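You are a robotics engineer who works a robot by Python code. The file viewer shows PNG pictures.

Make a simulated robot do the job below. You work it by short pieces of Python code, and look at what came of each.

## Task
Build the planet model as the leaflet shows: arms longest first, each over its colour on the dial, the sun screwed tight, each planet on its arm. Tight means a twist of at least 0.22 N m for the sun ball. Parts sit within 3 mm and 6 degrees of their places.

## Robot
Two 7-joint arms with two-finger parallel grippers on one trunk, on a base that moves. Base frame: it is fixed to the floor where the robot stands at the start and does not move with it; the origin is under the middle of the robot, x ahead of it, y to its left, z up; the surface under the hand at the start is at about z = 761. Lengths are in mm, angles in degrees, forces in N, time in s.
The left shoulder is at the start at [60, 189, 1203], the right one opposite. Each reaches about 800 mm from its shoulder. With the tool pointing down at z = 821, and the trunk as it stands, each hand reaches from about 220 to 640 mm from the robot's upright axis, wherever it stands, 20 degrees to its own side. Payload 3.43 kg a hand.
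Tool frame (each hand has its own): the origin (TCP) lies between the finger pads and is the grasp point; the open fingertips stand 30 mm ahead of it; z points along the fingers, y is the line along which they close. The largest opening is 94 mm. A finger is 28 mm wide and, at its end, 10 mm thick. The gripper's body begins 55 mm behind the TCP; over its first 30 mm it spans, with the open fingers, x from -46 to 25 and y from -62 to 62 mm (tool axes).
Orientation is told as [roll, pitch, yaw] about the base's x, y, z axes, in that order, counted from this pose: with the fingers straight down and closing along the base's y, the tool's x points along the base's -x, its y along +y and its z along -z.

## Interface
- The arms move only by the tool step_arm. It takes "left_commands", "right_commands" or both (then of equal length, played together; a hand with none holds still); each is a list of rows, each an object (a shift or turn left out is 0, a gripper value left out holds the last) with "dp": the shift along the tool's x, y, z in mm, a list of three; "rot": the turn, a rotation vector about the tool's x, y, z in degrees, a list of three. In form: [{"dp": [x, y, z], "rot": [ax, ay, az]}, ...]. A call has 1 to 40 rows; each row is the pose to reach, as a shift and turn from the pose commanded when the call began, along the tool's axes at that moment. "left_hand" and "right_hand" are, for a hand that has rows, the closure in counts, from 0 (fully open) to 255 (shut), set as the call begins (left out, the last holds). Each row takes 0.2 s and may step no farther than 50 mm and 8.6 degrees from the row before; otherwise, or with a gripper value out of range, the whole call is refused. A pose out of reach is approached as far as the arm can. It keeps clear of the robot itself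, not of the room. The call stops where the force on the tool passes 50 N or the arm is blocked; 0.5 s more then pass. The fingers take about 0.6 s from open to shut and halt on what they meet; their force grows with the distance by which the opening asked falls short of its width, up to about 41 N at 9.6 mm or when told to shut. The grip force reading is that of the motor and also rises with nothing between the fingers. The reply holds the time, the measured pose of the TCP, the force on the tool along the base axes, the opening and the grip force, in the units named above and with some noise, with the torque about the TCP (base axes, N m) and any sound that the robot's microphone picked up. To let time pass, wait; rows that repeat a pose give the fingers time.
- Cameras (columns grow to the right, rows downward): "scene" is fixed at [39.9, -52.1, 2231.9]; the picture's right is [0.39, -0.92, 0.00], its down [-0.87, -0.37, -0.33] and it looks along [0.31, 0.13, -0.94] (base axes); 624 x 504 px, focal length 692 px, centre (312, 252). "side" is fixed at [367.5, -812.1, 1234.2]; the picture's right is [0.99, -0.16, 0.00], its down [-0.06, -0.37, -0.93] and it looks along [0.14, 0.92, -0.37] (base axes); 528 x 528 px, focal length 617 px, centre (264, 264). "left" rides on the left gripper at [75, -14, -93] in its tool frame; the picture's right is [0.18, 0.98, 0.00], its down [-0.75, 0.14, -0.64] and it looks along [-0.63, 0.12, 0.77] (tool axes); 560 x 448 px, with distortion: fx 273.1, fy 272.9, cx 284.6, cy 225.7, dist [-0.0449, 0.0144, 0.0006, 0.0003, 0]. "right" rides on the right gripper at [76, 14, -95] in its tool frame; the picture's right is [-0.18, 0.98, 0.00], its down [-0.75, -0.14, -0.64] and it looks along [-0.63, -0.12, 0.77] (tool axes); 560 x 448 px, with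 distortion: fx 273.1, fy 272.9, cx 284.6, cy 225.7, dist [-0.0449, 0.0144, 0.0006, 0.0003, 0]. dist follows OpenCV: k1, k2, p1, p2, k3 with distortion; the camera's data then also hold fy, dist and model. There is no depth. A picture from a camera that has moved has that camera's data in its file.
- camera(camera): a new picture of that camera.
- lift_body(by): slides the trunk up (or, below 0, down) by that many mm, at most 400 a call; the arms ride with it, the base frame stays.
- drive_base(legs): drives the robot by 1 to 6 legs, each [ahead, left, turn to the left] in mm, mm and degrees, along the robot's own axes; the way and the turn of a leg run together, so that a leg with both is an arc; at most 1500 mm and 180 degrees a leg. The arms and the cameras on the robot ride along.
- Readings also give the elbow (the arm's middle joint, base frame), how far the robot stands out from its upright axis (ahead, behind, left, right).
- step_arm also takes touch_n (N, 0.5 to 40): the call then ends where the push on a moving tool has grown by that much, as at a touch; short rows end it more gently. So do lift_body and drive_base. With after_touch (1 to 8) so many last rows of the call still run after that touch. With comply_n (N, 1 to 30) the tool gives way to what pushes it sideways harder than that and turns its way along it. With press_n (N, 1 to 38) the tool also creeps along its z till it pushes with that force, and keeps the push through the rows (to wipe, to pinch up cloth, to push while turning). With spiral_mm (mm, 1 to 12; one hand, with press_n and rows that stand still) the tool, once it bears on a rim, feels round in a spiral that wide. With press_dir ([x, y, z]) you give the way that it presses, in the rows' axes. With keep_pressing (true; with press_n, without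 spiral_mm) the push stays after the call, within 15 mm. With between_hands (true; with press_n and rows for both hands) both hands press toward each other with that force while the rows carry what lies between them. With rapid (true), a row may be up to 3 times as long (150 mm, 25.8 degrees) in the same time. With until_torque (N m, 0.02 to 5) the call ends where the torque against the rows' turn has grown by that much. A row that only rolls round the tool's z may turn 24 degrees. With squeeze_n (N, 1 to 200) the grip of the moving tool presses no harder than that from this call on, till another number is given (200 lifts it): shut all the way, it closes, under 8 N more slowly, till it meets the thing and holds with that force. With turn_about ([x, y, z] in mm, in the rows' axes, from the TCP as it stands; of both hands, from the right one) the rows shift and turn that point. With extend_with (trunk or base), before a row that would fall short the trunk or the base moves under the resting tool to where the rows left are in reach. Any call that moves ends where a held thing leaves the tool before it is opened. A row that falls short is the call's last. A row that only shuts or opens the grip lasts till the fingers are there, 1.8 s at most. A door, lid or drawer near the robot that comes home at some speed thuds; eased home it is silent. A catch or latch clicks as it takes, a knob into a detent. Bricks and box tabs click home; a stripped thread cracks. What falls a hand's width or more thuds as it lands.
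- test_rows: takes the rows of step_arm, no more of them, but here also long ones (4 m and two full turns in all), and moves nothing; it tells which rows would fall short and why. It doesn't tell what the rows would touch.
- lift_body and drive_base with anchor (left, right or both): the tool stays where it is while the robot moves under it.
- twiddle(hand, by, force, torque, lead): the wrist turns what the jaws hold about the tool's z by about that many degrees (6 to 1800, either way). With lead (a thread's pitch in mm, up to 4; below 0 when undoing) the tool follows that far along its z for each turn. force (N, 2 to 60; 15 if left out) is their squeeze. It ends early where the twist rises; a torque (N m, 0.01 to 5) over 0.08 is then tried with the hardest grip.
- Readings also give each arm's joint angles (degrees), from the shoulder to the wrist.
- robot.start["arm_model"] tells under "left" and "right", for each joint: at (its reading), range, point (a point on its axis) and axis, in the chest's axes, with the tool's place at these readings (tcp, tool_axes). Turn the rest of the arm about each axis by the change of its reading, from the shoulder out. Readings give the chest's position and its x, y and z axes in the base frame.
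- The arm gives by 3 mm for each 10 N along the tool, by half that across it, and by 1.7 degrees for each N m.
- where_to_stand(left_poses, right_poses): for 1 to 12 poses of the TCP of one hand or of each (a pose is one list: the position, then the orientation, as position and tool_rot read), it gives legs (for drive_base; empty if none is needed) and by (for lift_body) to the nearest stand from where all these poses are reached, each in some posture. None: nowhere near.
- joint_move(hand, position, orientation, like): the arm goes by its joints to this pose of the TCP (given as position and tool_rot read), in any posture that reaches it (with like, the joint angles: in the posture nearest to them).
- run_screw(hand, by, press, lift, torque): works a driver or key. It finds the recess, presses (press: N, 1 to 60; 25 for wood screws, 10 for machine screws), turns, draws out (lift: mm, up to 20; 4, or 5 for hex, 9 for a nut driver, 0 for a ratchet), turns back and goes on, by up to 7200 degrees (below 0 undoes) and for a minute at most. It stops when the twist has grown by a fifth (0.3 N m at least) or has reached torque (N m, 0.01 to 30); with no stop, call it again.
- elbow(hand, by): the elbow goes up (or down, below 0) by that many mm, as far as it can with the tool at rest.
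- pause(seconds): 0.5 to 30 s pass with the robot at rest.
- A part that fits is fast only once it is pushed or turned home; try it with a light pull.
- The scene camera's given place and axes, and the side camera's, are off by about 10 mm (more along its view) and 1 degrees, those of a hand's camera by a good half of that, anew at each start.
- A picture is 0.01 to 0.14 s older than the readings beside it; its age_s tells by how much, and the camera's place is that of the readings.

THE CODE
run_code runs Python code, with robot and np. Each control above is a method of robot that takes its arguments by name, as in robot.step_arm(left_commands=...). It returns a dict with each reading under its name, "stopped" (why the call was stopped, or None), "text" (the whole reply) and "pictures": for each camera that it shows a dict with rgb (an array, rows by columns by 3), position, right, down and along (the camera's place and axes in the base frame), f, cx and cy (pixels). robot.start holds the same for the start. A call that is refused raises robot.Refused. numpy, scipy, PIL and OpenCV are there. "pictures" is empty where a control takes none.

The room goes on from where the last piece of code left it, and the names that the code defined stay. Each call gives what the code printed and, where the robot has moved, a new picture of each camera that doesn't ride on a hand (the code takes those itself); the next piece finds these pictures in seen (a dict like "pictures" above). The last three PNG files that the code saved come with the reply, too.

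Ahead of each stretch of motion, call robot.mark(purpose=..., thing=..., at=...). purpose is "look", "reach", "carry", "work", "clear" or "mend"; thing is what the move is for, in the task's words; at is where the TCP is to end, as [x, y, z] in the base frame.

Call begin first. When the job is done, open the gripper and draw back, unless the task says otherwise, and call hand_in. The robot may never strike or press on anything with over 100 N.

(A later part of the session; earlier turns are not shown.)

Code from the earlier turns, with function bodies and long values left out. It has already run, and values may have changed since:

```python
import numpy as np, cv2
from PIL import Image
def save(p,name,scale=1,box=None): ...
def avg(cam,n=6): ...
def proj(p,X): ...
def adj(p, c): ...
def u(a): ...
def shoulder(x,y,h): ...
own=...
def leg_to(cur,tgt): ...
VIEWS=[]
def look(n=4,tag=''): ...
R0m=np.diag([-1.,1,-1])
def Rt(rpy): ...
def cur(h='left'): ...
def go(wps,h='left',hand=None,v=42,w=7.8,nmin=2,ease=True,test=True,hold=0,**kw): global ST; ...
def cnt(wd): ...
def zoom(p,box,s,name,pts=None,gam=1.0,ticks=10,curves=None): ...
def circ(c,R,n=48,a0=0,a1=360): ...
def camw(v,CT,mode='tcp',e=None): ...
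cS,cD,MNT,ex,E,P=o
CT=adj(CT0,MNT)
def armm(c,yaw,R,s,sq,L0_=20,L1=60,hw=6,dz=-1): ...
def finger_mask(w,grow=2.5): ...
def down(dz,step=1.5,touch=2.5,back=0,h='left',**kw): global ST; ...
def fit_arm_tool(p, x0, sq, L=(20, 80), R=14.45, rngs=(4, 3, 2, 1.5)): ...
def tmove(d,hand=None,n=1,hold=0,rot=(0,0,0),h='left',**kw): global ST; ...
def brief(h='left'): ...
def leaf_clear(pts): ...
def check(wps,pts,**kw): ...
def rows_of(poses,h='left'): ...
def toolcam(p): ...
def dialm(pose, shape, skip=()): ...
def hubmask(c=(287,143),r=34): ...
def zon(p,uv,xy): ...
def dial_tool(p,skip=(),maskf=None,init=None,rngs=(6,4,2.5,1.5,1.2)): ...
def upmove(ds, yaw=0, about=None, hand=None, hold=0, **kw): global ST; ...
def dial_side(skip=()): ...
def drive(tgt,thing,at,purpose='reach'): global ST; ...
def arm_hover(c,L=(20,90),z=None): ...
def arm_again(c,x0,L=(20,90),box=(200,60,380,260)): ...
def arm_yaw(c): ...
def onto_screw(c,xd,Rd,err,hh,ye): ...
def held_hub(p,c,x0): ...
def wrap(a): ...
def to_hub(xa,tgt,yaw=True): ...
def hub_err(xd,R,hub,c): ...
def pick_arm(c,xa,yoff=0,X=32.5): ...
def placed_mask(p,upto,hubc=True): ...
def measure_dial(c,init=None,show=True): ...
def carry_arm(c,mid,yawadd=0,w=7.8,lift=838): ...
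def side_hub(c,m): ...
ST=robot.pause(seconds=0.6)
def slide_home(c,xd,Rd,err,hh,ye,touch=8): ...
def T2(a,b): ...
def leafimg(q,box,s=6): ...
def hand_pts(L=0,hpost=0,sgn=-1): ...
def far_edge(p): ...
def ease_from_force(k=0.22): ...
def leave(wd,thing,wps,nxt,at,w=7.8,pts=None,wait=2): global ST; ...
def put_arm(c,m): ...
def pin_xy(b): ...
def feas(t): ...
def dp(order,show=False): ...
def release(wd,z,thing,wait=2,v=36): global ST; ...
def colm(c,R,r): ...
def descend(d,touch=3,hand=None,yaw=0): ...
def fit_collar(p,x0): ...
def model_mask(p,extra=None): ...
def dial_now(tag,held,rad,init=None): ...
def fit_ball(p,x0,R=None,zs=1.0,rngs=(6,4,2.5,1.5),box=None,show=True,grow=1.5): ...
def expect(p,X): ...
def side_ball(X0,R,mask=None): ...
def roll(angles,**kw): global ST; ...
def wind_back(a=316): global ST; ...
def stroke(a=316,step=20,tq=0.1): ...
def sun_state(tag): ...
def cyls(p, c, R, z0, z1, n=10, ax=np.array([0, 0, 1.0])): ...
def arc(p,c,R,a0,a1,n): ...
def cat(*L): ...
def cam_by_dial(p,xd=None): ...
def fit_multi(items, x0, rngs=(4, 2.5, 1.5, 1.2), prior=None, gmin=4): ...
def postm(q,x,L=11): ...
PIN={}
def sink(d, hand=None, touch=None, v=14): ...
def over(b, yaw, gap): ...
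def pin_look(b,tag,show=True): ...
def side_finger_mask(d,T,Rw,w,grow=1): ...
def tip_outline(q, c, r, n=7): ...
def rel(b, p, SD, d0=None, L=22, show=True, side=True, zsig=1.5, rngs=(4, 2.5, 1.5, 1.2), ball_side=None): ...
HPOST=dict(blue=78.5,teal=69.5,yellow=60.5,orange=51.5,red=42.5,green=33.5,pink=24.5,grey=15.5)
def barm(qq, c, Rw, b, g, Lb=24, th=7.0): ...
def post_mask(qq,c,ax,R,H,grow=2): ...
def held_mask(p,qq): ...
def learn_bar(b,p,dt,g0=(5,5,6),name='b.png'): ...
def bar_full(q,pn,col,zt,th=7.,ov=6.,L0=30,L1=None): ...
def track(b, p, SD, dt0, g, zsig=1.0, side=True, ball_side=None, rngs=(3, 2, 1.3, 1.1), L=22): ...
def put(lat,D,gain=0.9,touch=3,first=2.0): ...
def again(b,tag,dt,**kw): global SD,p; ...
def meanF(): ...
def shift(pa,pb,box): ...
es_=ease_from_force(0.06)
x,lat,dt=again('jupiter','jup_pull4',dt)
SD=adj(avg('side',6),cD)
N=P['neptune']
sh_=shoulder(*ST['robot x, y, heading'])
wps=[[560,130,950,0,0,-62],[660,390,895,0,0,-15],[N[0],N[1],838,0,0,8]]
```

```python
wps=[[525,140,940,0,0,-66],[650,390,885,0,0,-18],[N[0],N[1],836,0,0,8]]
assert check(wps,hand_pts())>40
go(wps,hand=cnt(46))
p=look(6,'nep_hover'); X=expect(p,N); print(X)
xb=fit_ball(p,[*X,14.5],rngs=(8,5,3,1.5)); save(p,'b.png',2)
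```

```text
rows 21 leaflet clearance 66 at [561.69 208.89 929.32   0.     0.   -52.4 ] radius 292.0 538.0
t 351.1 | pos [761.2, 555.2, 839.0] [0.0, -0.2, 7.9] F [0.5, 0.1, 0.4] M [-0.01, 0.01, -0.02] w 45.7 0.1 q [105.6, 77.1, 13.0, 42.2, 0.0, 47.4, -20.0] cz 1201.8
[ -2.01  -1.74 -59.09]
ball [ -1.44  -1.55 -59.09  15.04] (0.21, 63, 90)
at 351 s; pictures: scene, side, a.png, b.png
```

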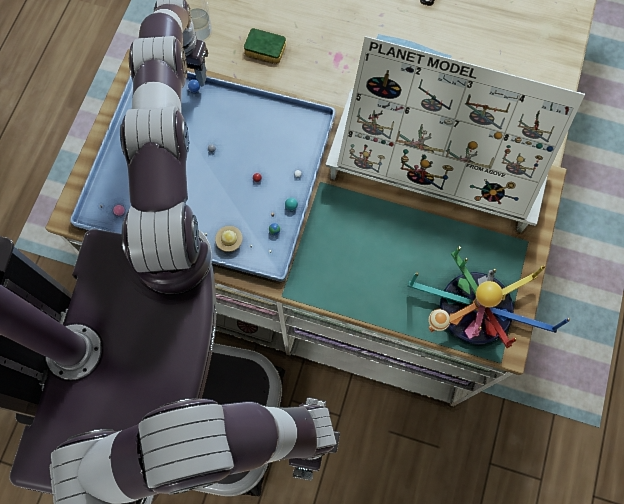

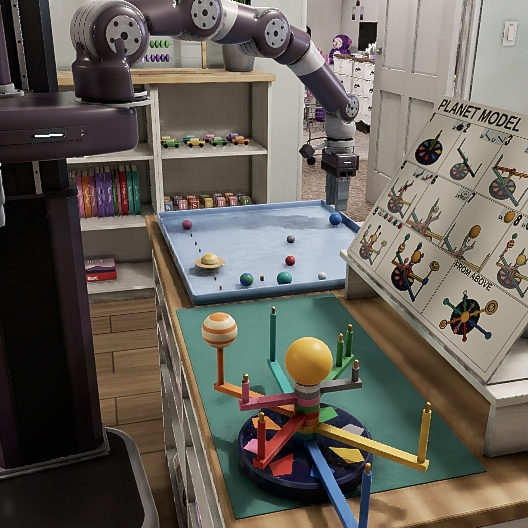

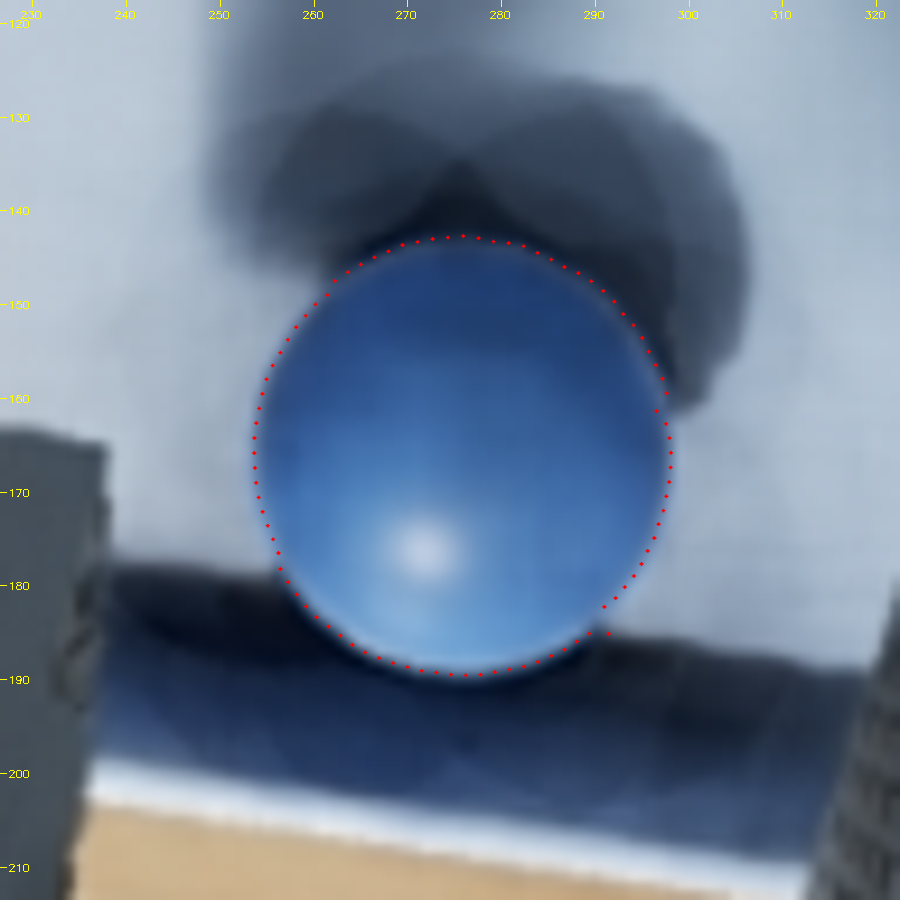

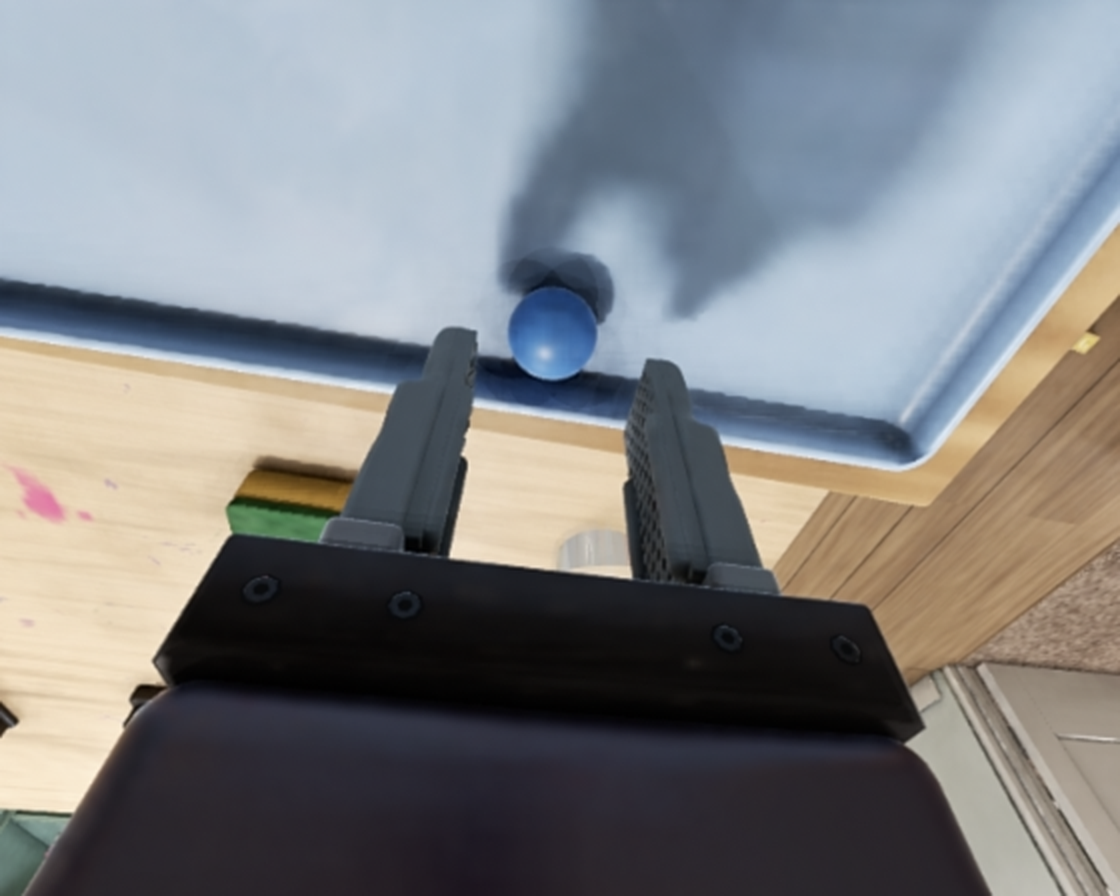

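```python
sink([xb[0]*.8,xb[1]*.8,-38.5],hand=cnt(41))
z1=p['tcp'][2]; p=look(6,'nep_low')
xb=fit_ball(p,[0,0,xb[2]+38.5],R=15.0,zs=1.5,rngs=(4,2.5,1.5,1.2))
```

```text
t 352.3 | pos [759.6, 551.5, 800.3] [0.0, -0.1, 7.9] F [-0.2, -0.6, 0.3] M [-0.03, 0.03, 0.0] w 40.8 0.0 q [105.4, 84.9, 10.9, 37.0, 0.0, 47.0, -19.8] cz 1201.8
ball [  0.41   0.79 -19.4   15.  ] (0.17, 61, 90)
at 352 s; pictures: scene, side, a.png
```

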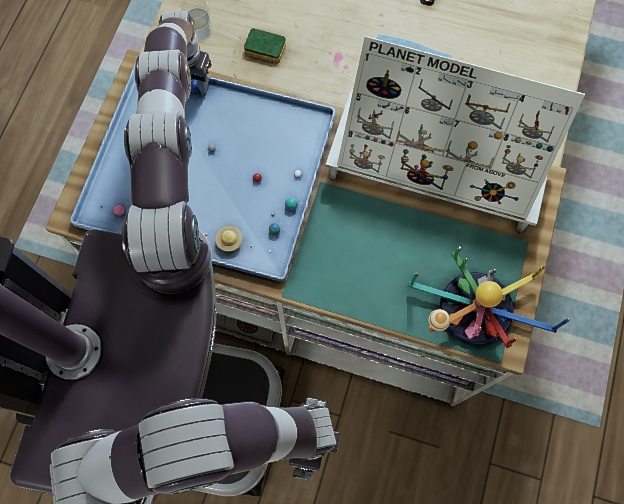

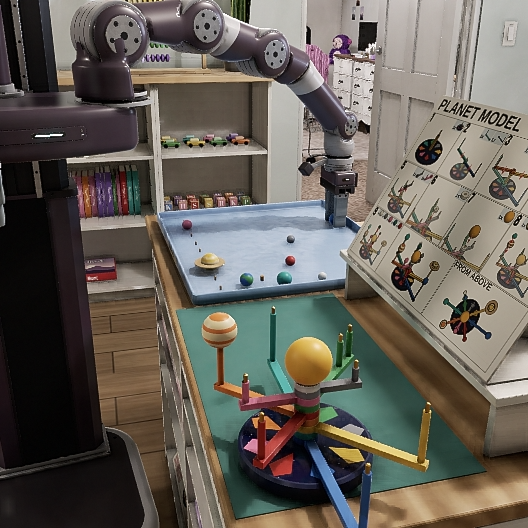

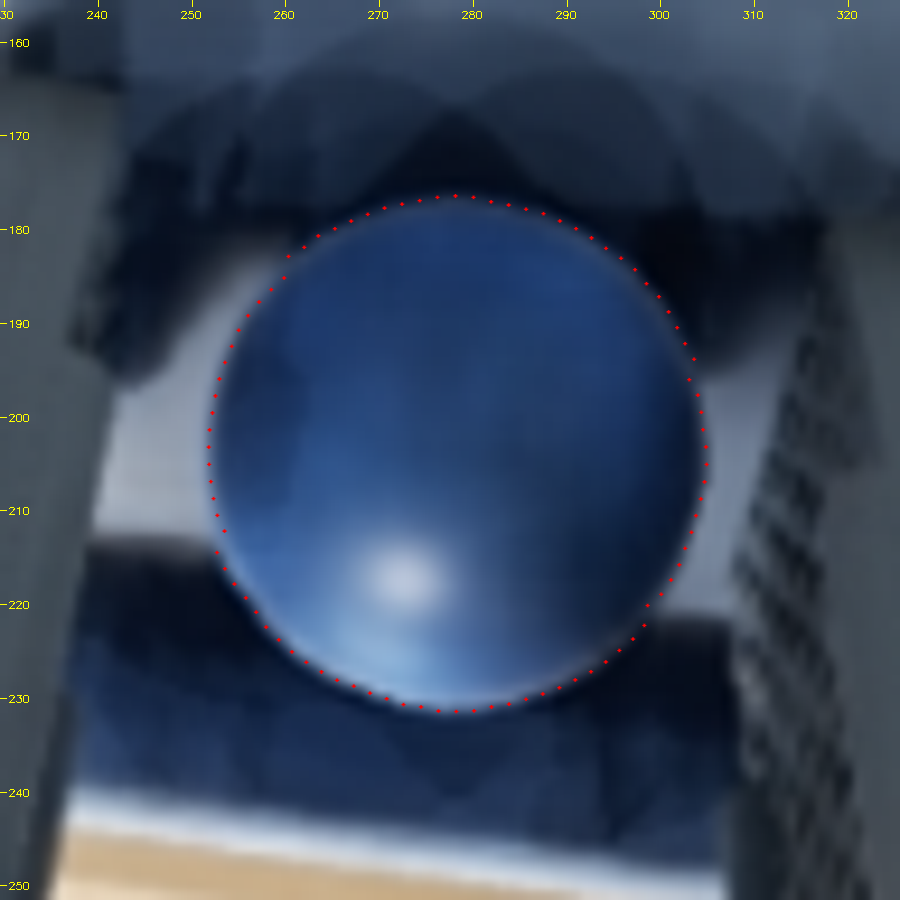

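```python
upmove([[0,0.6,0]]*2,hand=cnt(35))
p=look(6,'nep_low2'); xb=fit_ball(p,[0.4,0.2,xb[2]],R=15.0,zs=1.5,rngs=(2.5,1.5,1.2))
if abs(xb[1]-0.1)<0.45:
    upmove([[0,0,0]],hand=255)
    p=look(6,'nep_held'); xb=fit_ball(p,[xb[0],0.1,xb[2]],R=15.0,zs=1.5,rngs=(2.5,1.5,1.2))
```

```text
t 353.1 | pos [759.0, 553.3, 799.5] [0.0, 0.0, 7.9] F [0.0, 0.7, 0.0] M [0.05, 0.0, -0.02] w 34.8 0.0 q [105.5, 85.1, 10.8, 36.8, 0.0, 47.1, -19.9] cz 1201.8
ball [  0.52  -0.22 -18.96  15.  ] (0.13, 66, 90)
t 353.7 | pos [759.2, 553.3, 799.4] [0.0, 0.0, 7.9] F [-0.7, 0.4, -1.1] M [0.0, 0.01, 0.02] w 27.8 41.4 q [105.5, 85.3, 10.6, 36.6, 0.0, 47.3, -19.8] cz 1201.8
ball [  0.35  -0.09 -18.73  15.  ] (0.08, 55, 90)
at 354 s; pictures: scene, side, a.png
```

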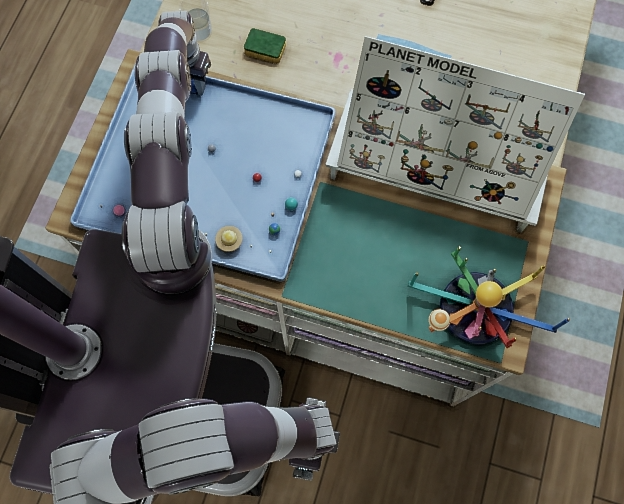

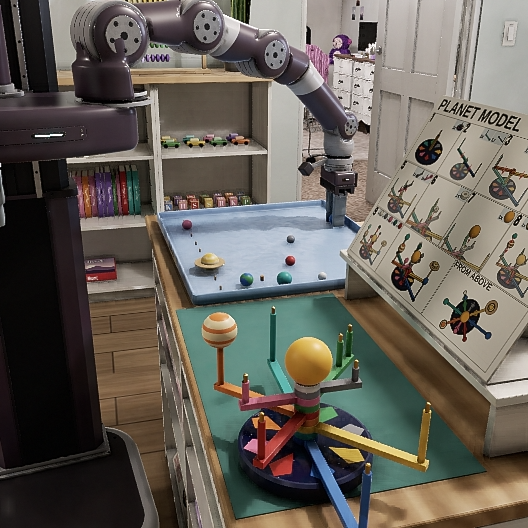

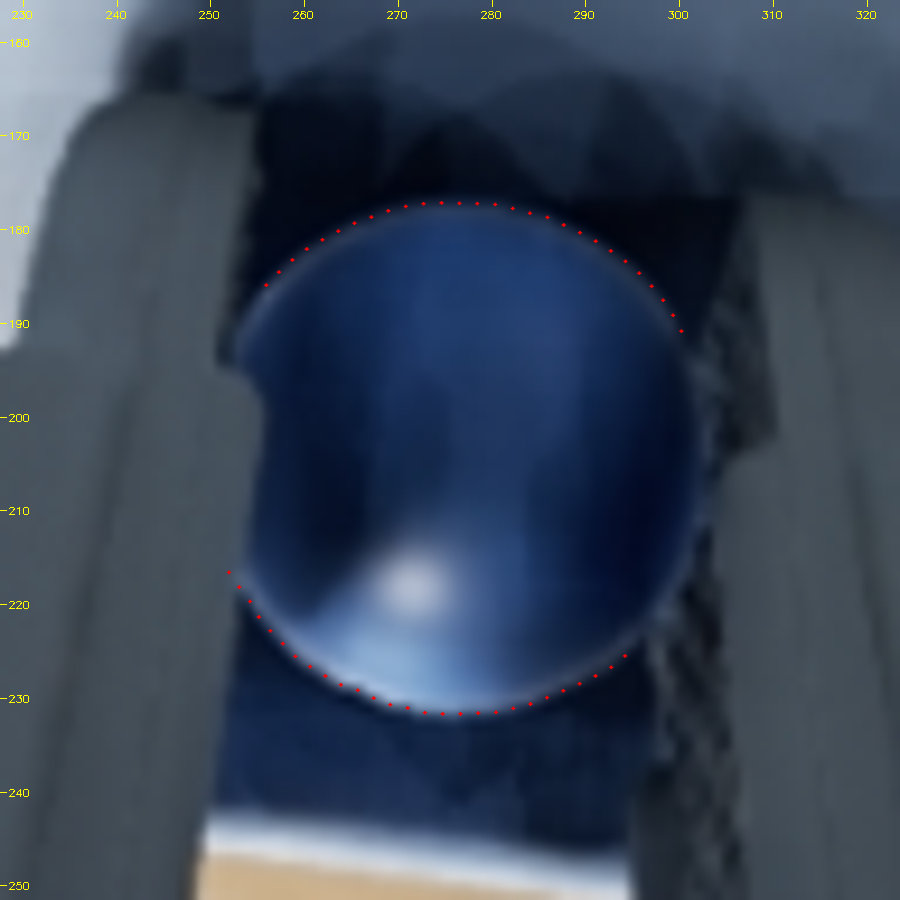

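```python
HB=xb[:3].copy(); RBALL=RHIDE=15.0; c0=cur()
e_=over('neptune',-95,16)
robot.mark(purpose='carry',thing='Neptune',at=[e_[0],e_[1],float(e_[2]-26)])
wps=[[c0[0]-2,c0[1]-1,835,0,0,7],[660,400,900,0,0,-18],[535,140,955,0,0,-66],[455,-165,972,0,0,-101]]
assert check(wps,hand_pts())>40
go(wps)
drive((100,60,-72),'Neptune',[e_[0],e_[1],e_[2]-26],purpose='carry')
print(e_,np.hypot(*(np.array(e_[:2])-shoulder(*ST['robot x, y, heading']))))
p=look(6,'nep_way'); xb=fit_ball(p,HB,R=15.0,zs=1.5,rngs=(2.5,1.5,1.2)); save(p,'b.png',2); d,xx=dial_side()
```

```text
rows 23 leaflet clearance 68 at [566.45 219.03 944.32   0.     0.   -52.87] radius 295.0 537.0
t 359.3 | pos [456.4, -167.6, 972.0] [0.1, 0.2, -100.8] F [0.4, 0.2, 0.1] M [0.0, 0.0, 0.0] w 27.8 41.1 q [7.8, 47.4, 20.6, 65.0, -0.3, 47.0, -30.7] cz 1202.3
leg [257.7 -55.8   6. ] clearance 29.1
t 361.9 | pos [519.7, -387.4, 971.4] [0.0, 0.2, -94.8] F [-0.1, 0.1, 1.1] M [0.02, 0.02, -0.01] w 27.8 41.1 q [7.8, 47.3, 20.6, 65.0, -0.3, 47.1, -30.7] cz 1201.2
[99.6, 57.8, -71.7] shoulder [296.05  60.63]
[524.3989631298247, -407.34034616408184, 928.5282673295845, 0, 0, -95] 520.7079716652008
ball [  2.48   0.41 -22.32  15.  ] (0.13, 54, 90)
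dial by side cam [ 509.5  -246.79    5.4 ] (0.14, 159, 224)
at 362 s; pictures: scene, side, a.png, b.png
```

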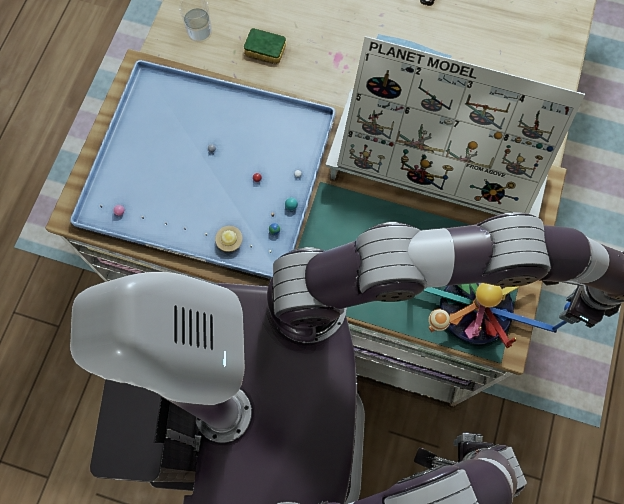

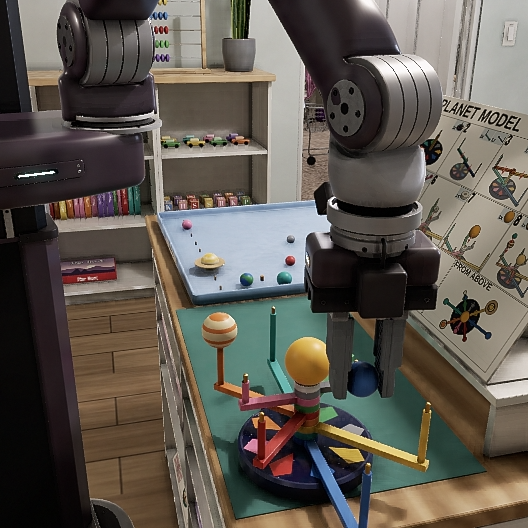

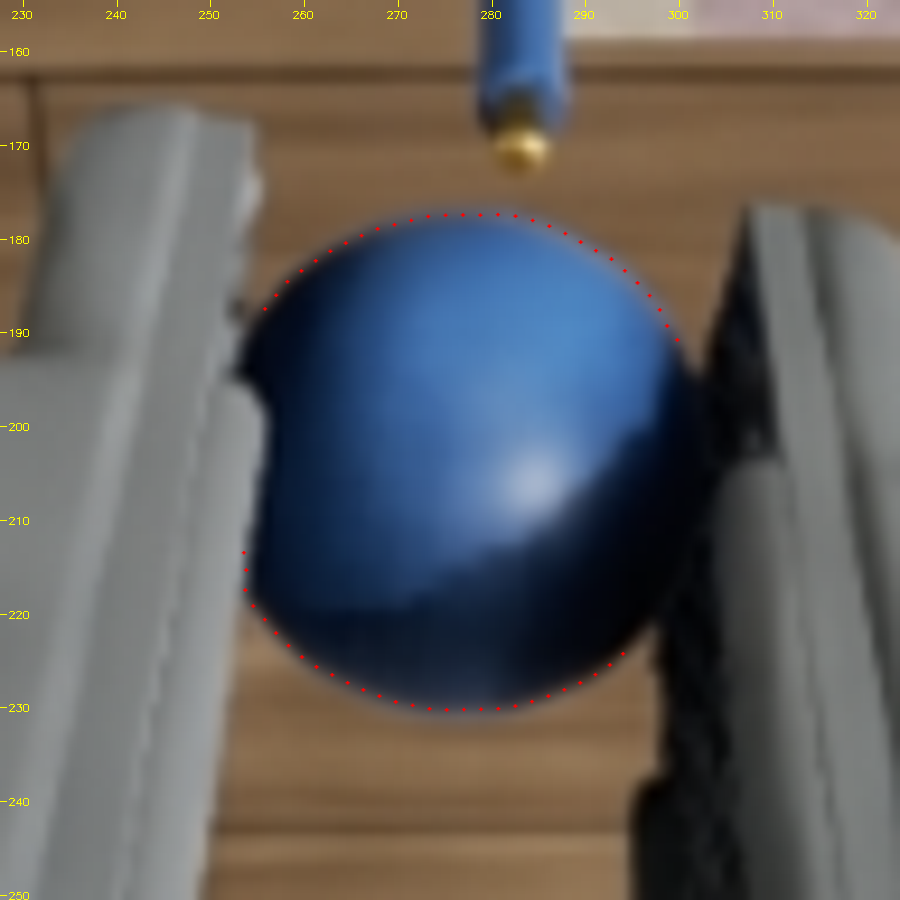

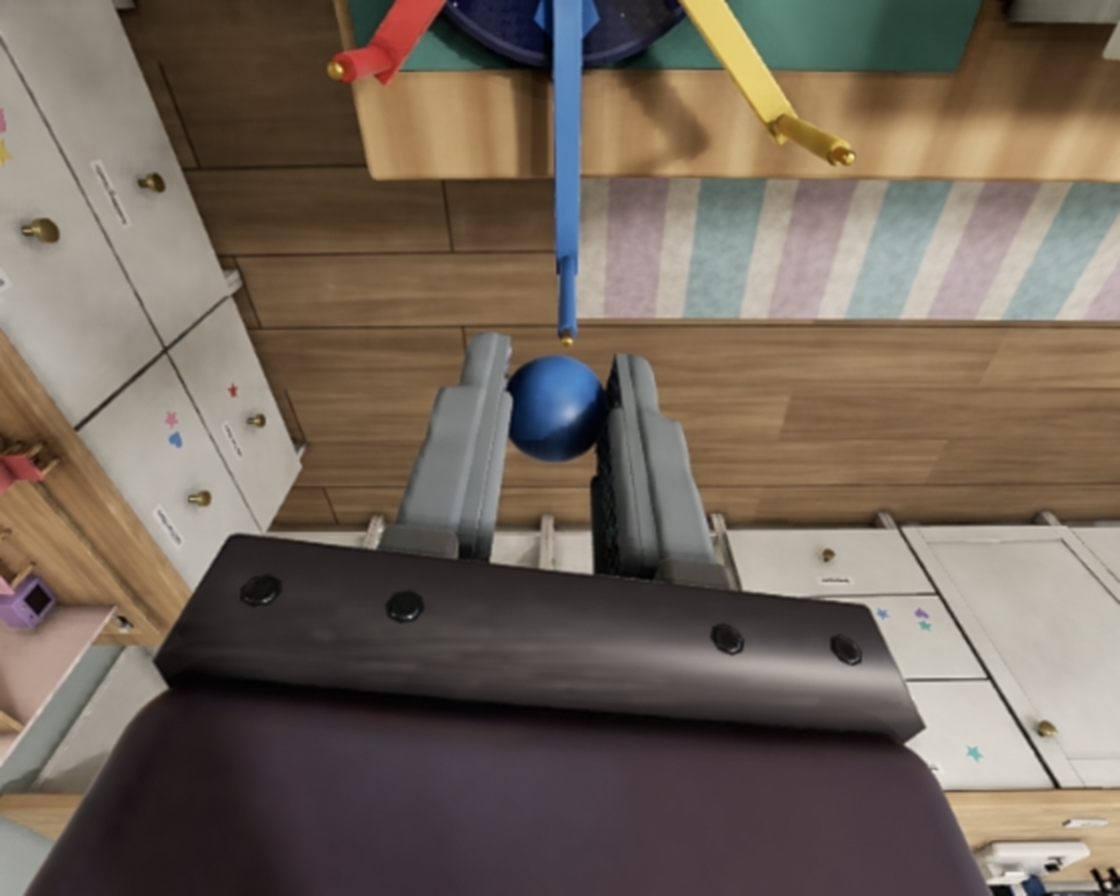

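```python
def on_ray(xb,Z):
    o=R0m@CT['position']; v=xb[:3]-o; return o+v*(Z-o[2])/v[2]
def lin(p):
    q=dict(p); a=(p['rgb'].astype(np.float32)/255)**2.2; q['rgb']=a*255*2; return q
V={v['tag']:v for v in VIEWS}
for t in('nep_low2','nep_held','nep_way'):
    a=fit_ball(V[t],[1,0,-20,15],rngs=(2.5,1.5,1.2),show=False); a=fit_ball(lin(V[t]),[1,0,-20,15],rngs=(2.5,1.5,1.2),show=False)
HB=on_ray(a,-20); print(HB)
e_=over('neptune',-95,16); go([e_])
p=look(6,'nep_over'); SD=adj(avg('side',6),cD)
x,lat=rel('neptune',p,SD,zsig=2.5)
```

```text
ball [  1.25  -0.12 -20.    15.13] (0.13, 66, 90)
ball [  1.27  -0.15 -20.    14.98] (0.15, 75, 90)
ball [  1.25   0.03 -20.    15.16] (0.08, 55, 90)
ball [  1.29   0.03 -20.    15.03] (0.09, 55, 90)
ball [  0.85   0.18 -20.    14.72] (0.13, 54, 90)
ball [  1.01  -0.01 -20.    14.84] (0.12, 53, 90)
[  1.01  -0.01 -20.  ]
t 363.1 | pos [522.1, -407.6, 929.2] [0.0, 0.2, -94.8] F [0.0, -0.5, -0.6] M [0.01, -0.04, 0.0] w 27.8 40.8 q [7.3, 57.1, 18.5, 57.1, -0.3, 47.4, -30.1] cz 1201.2
pin [ 524.99 -408.77  872.94] len 8.14 Rside 14.59 (0.28, 77, 111) | offset base [  1.25   0.35 -39.02] (by reading [  2.3   0.9 -40. ] ) tool [-0.46  1.22] gap to tip 15.9
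at 363 s; pictures: scene, side, a.png
```

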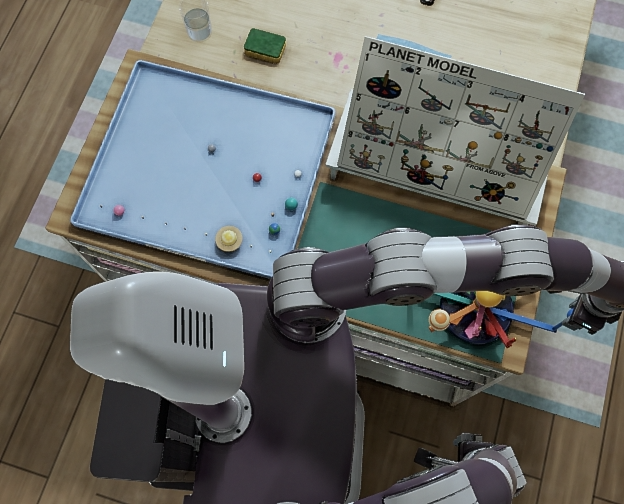

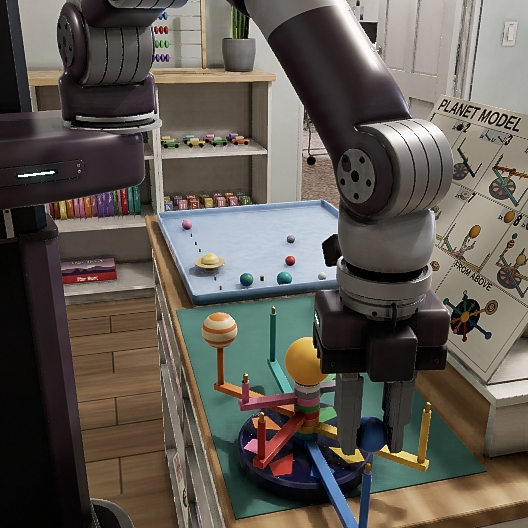

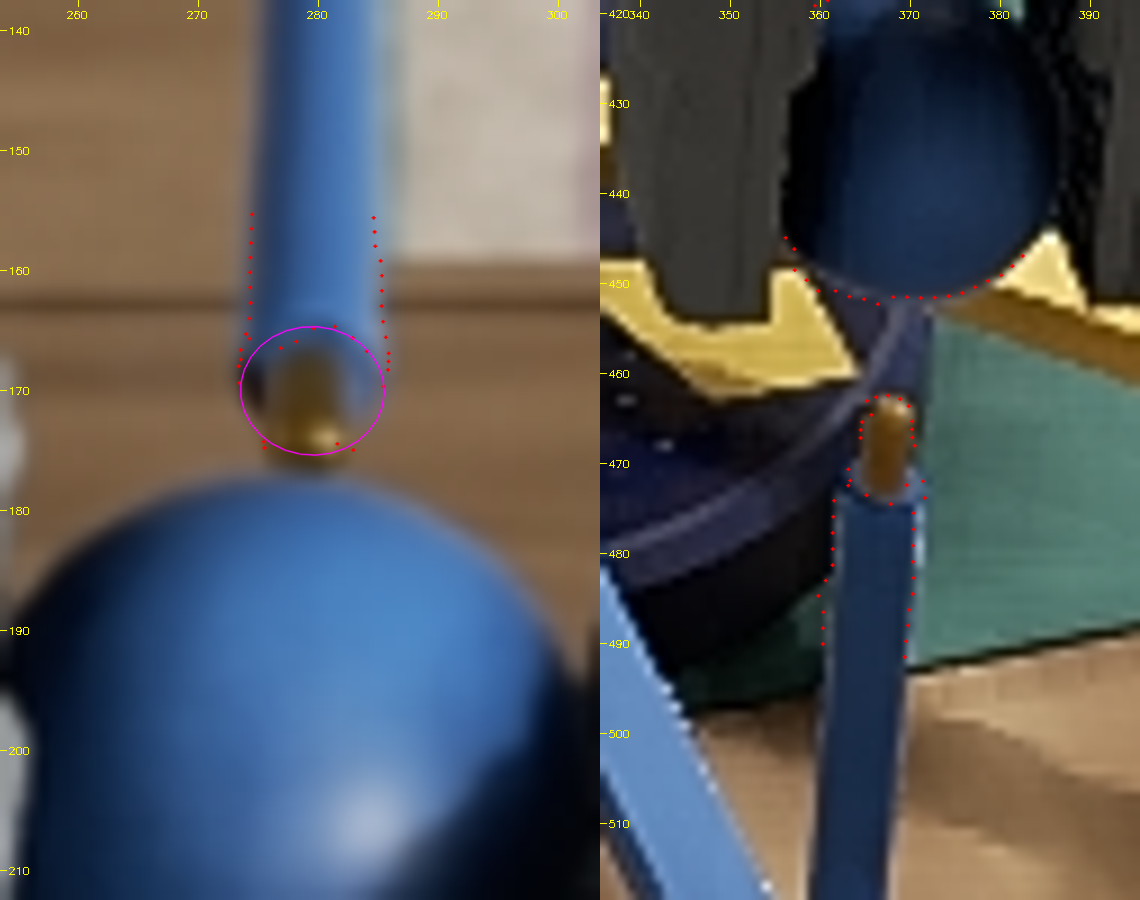

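```python
qq=toolcam(p); Rw=Rt(p['rot'])@R0m; dt1=Rw.T@x[3:6]; c=HB+dt1
i1=zoom(p,(266,156,294,184),18,None,ticks=5)
i2=zoom(p,(266,156,294,184),18,None,ticks=5,curves=[proj(qq,circ(c+[0,0,z],r,30,0,372)[0]) for z,r in((0,4),(0,2.2),(8,2.2),(9,1.3))])
i3=zoom(V['nep_way'],(269,154,297,182),18,None,ticks=5)
i4=zoom(SD,(353,456,381,484),18,None,ticks=5,curves=[proj(SD,circ(x[:3]+[0,0,z],r,30,0,372)[0]) for z,r in((0,4),(0,2.2),(8,2.2),(9,1.3))])
Image.fromarray(np.vstack([np.hstack([i1,i2]),np.hstack([i3,i4])])).save('a.png')
PIN['neptune'][:3]=x[:3]; PIN['neptune'][3]=x[2]+9
GB=learn_bar('neptune',p,dt1,g0=(6,6,7))
```

```text
bar [6.02 5.7  7.  ] (0.15, 15, 16)
at 363 s; pictures: a.png, b.png
```

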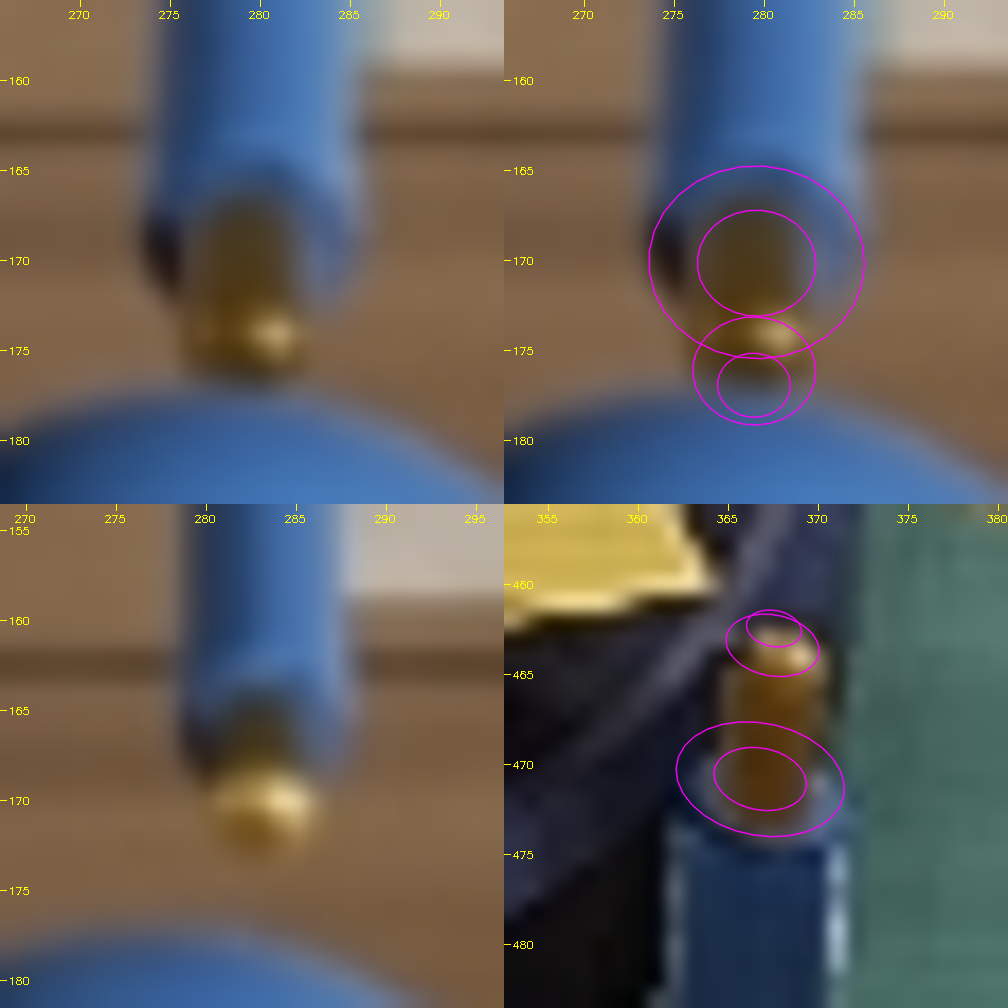

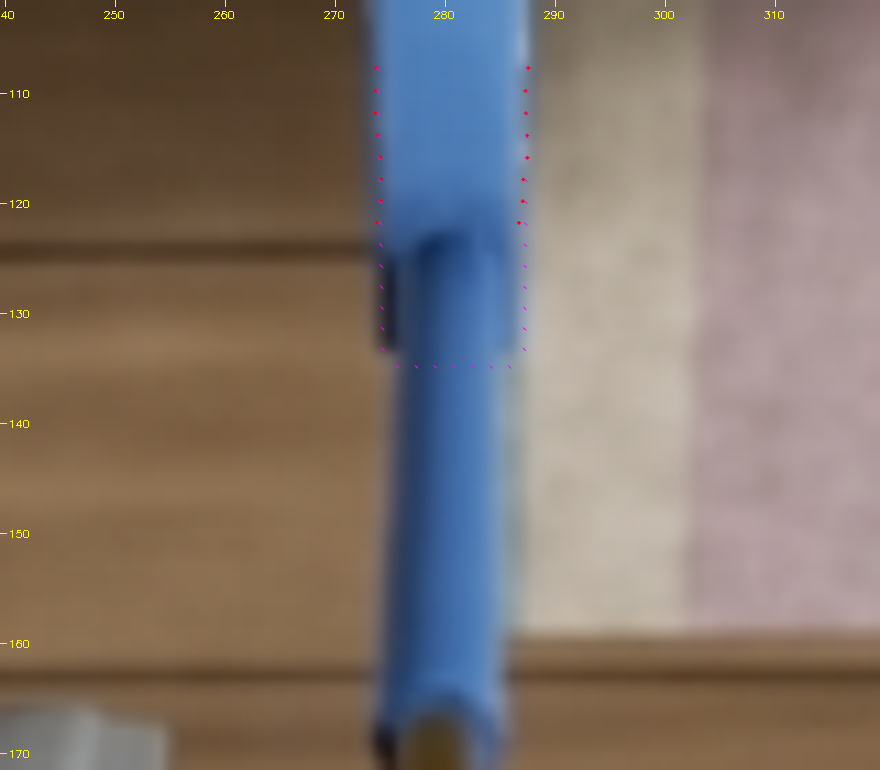

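```python
dt1=dt1+[0,-0.1,-0.7]; PIN['neptune'][2]=872.2; PIN['neptune'][3]=880.7
def barm(qq,c,Rw,b,g,Lb=24,th=7.):
    col=own[b]; a=arm_yaw(col); e1=Rw.T@np.r_[u(a),0]; e2=Rw.T@np.r_[u(a+90),0]; ez=Rw.T@[0,0,1.]
    H=HPOST[col]-(PIN['earth'][2]-PIN['moon'][2] if b=='moon' else 0); o=c-ez*H; cam=qq['position']; L=[]
    for nrm,off,tan,ts in((e2,g[0],e1,np.linspace(g[2]-Lb,g[2]-1.5,14)),(-e2,g[1],e1,np.linspace(g[2]-Lb,g[2]-1.5,14)),(e1,g[2],e2,np.array([-5.2,-5,-4.8,-3.5,-2,0,2,3.5,4.8,5,5.2])+(g[0]-g[1])/2)):
        q0=o+nrm*off
        if (cam-q0)@nrm>0: q0=q0-ez*th
        A=q0+ts[:,None]*tan; L.append((A,A+0.1*tan))
    return cat(*L)
def post_mask(qq,c,ax,R,H,grow=0.4):
    pts=np.r_[circ(c,R,16)[0],circ(c-ax*H,R,16)[0]]; hull=cv2.convexHull(proj(qq,pts).astype(np.float32))
    return lambda uv: np.array([cv2.pointPolygonTest(hull,(float(a),float(b_)),True)<-grow for a,b_ in uv])
GB=learn_bar('neptune',p,dt1,g0=(6,6,6))
sink([lat[0]*.85,lat[1]*.85,-13],v=8)
x,lat,dt=again('neptune','nep_near',dt1*[0,0,1])
```

```text
bar [5.99 5.74 6.08] (0.16, 33, 33)
t 364.0 | pos [522.8, -406.5, 916.8] [0.0, 0.2, -94.8] F [-0.2, 0.8, -0.3] M [-0.02, -0.01, 0.02] w 27.8 41.6 q [7.4, 58.6, 18.7, 56.4, -0.3, 46.3, -30.3] cz 1201.2
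pin [ 525.03 -408.56  872.43] Rside 14.92 (0.16, 92, 110) | offset base [  0.59  -0.65 -26.48] tool [0.6  0.64] gap to tip 3.0
at 364 s; pictures: scene, side, b.png, a.png
```

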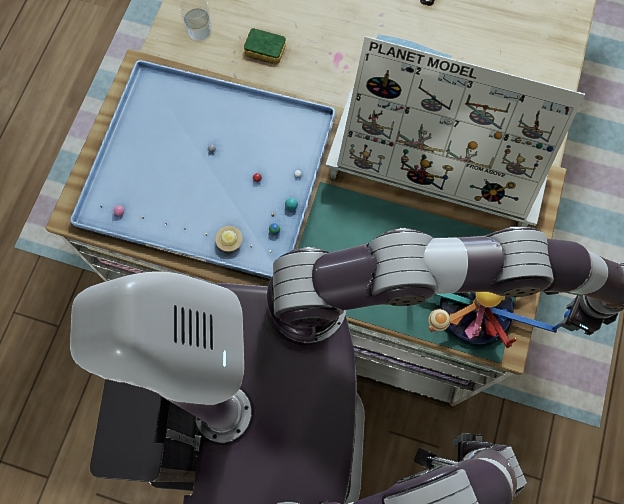

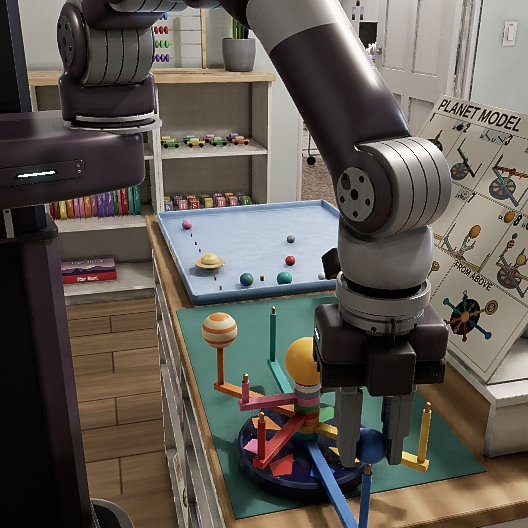

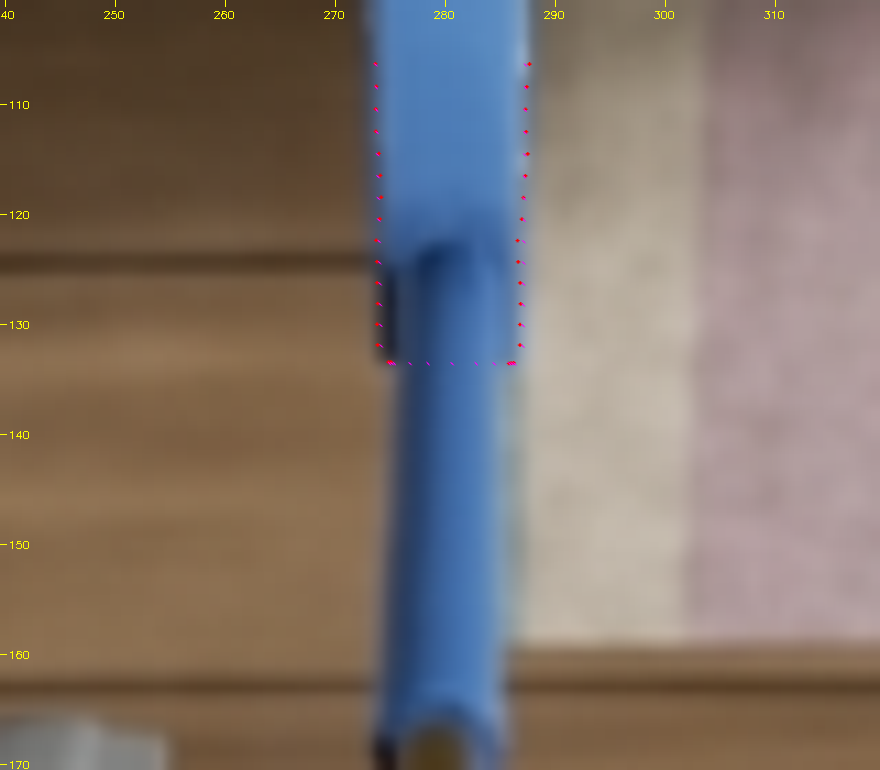

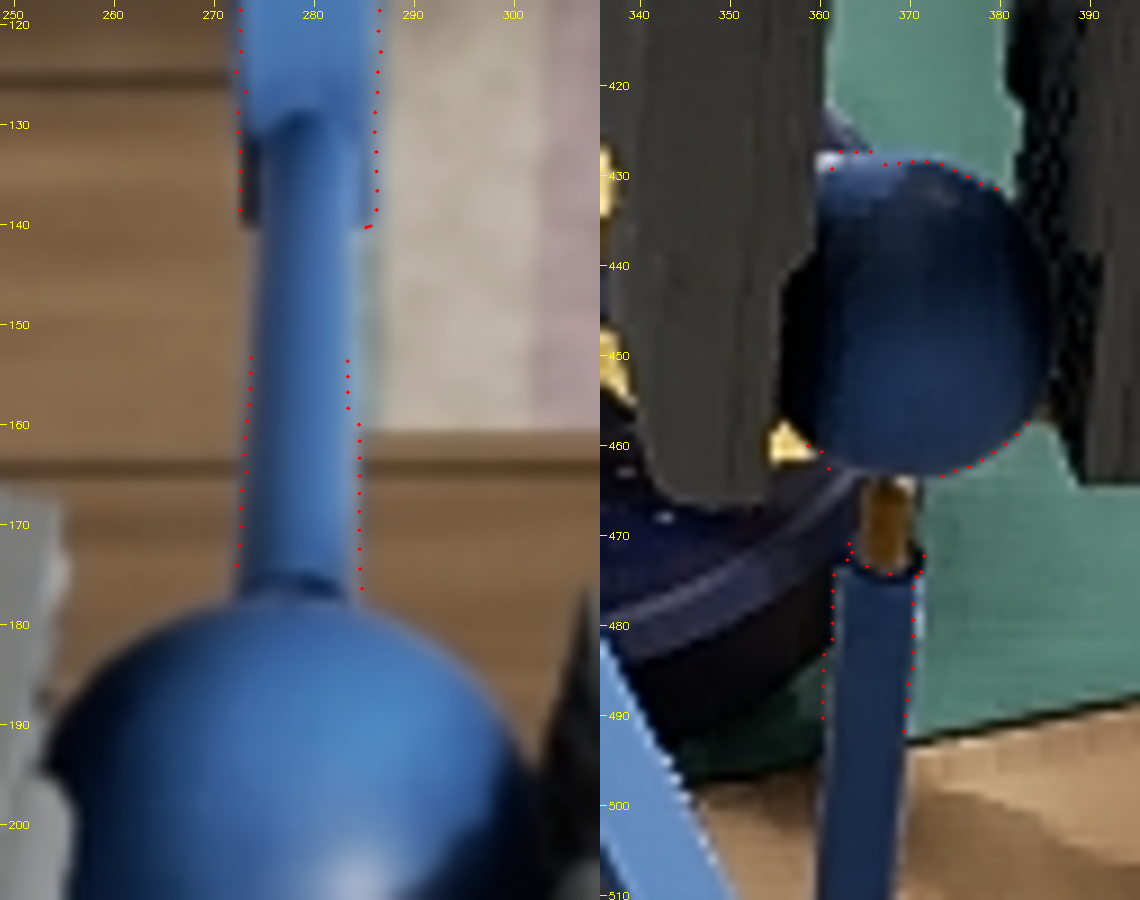

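```python
put(lat,14.2,gain=0.85,touch=3.5)
x,lat,dt=again('neptune','nep_on',dt)
```

```text
t 366.4 | pos [524.1, -407.7, 903.9] [0.0, 0.2, -94.8] F [-1.6, 0.4, -0.7] M [0.0, 0.04, 0.0] w 27.8 41.6 q [7.5, 60.9, 18.5, 54.9, -0.2, 45.8, -30.4] cz 1201.2
pin [ 525.2  -408.67  872.33] Rside 14.78 (0.19, 84, 97) | offset base [ -0.17   0.16 -13.05] tool [-0.15 -0.18] gap to tip -10.4
at 366 s; pictures: scene, side, a.png
```

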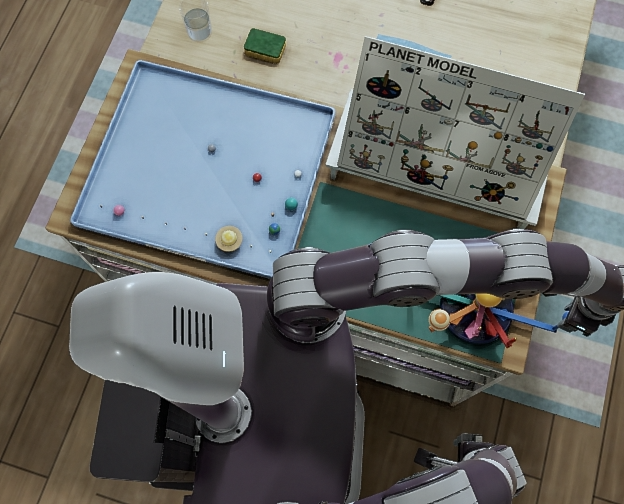

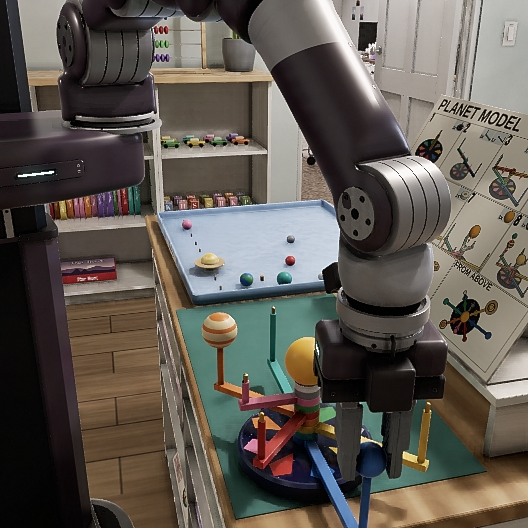

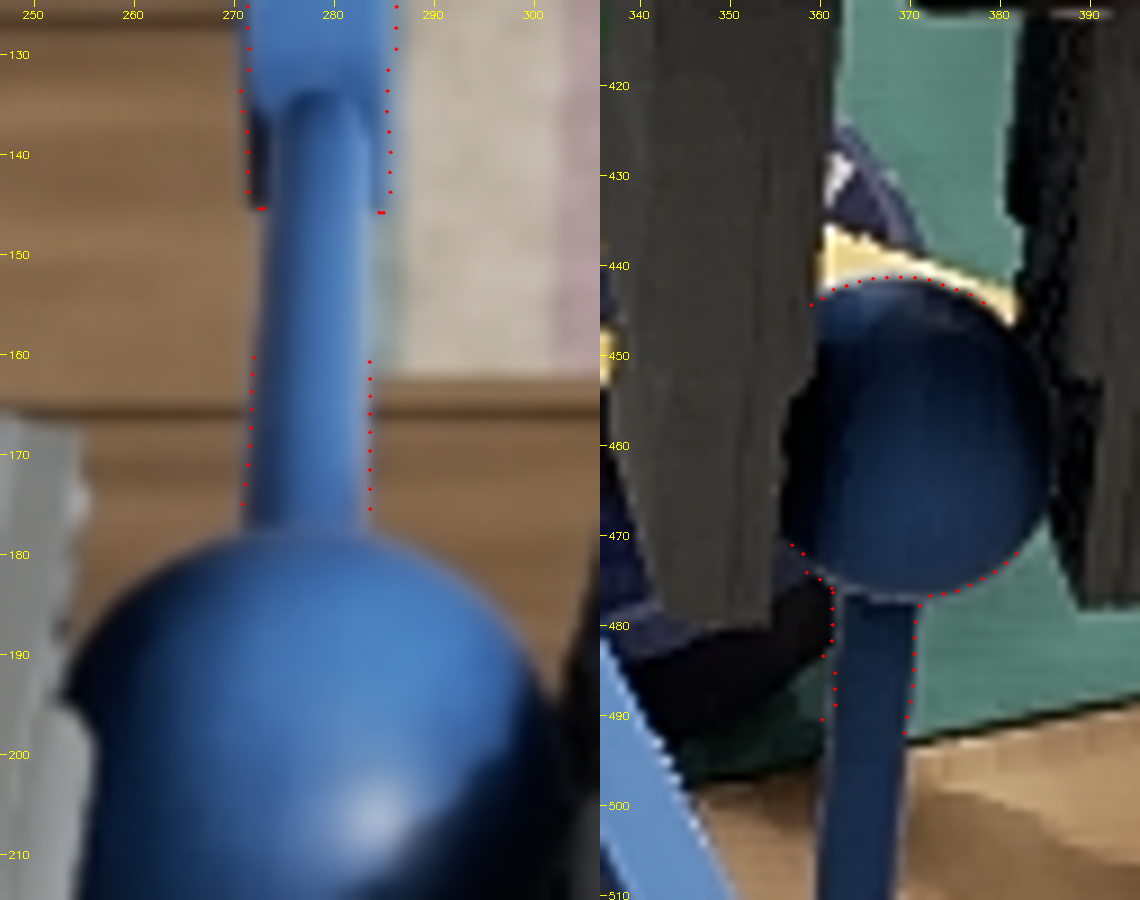

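```python
robot.mark(purpose='work',thing='Neptune',at=[524.,-407.7,903.])
es_=ease_from_force(0.12)
upmove([es_+[0,0,-z] for z in (0.8,1.5,2.2)],hold=2,touch_n=6); print(meanF())
x,lat,dt=again('neptune','nep_on2',dt); d,xx=dial_side()
```

```text
t 367.6 | pos [524.1, -407.7, 903.6] [0.0, 0.2, -94.8] F [-1.6, 0.7, 4.4] M [0.0, 0.08, -0.04] w 27.8 41.2 q [7.5, 61.0, 18.5, 54.7, -0.2, 45.7, -30.4] cz 1200.8
['left_mean force: [-1.27, 0.76, 4.98]']
pin [ 525.24 -408.66  872.34] Rside 14.82 (0.18, 85, 94) | offset base [ -0.14   0.23 -12.85] tool [-0.21 -0.16] gap to tip -10.6
dial by side cam [ 509.47 -246.86    5.36] (0.17, 122, 224)
at 368 s; pictures: scene, side, a.png
```

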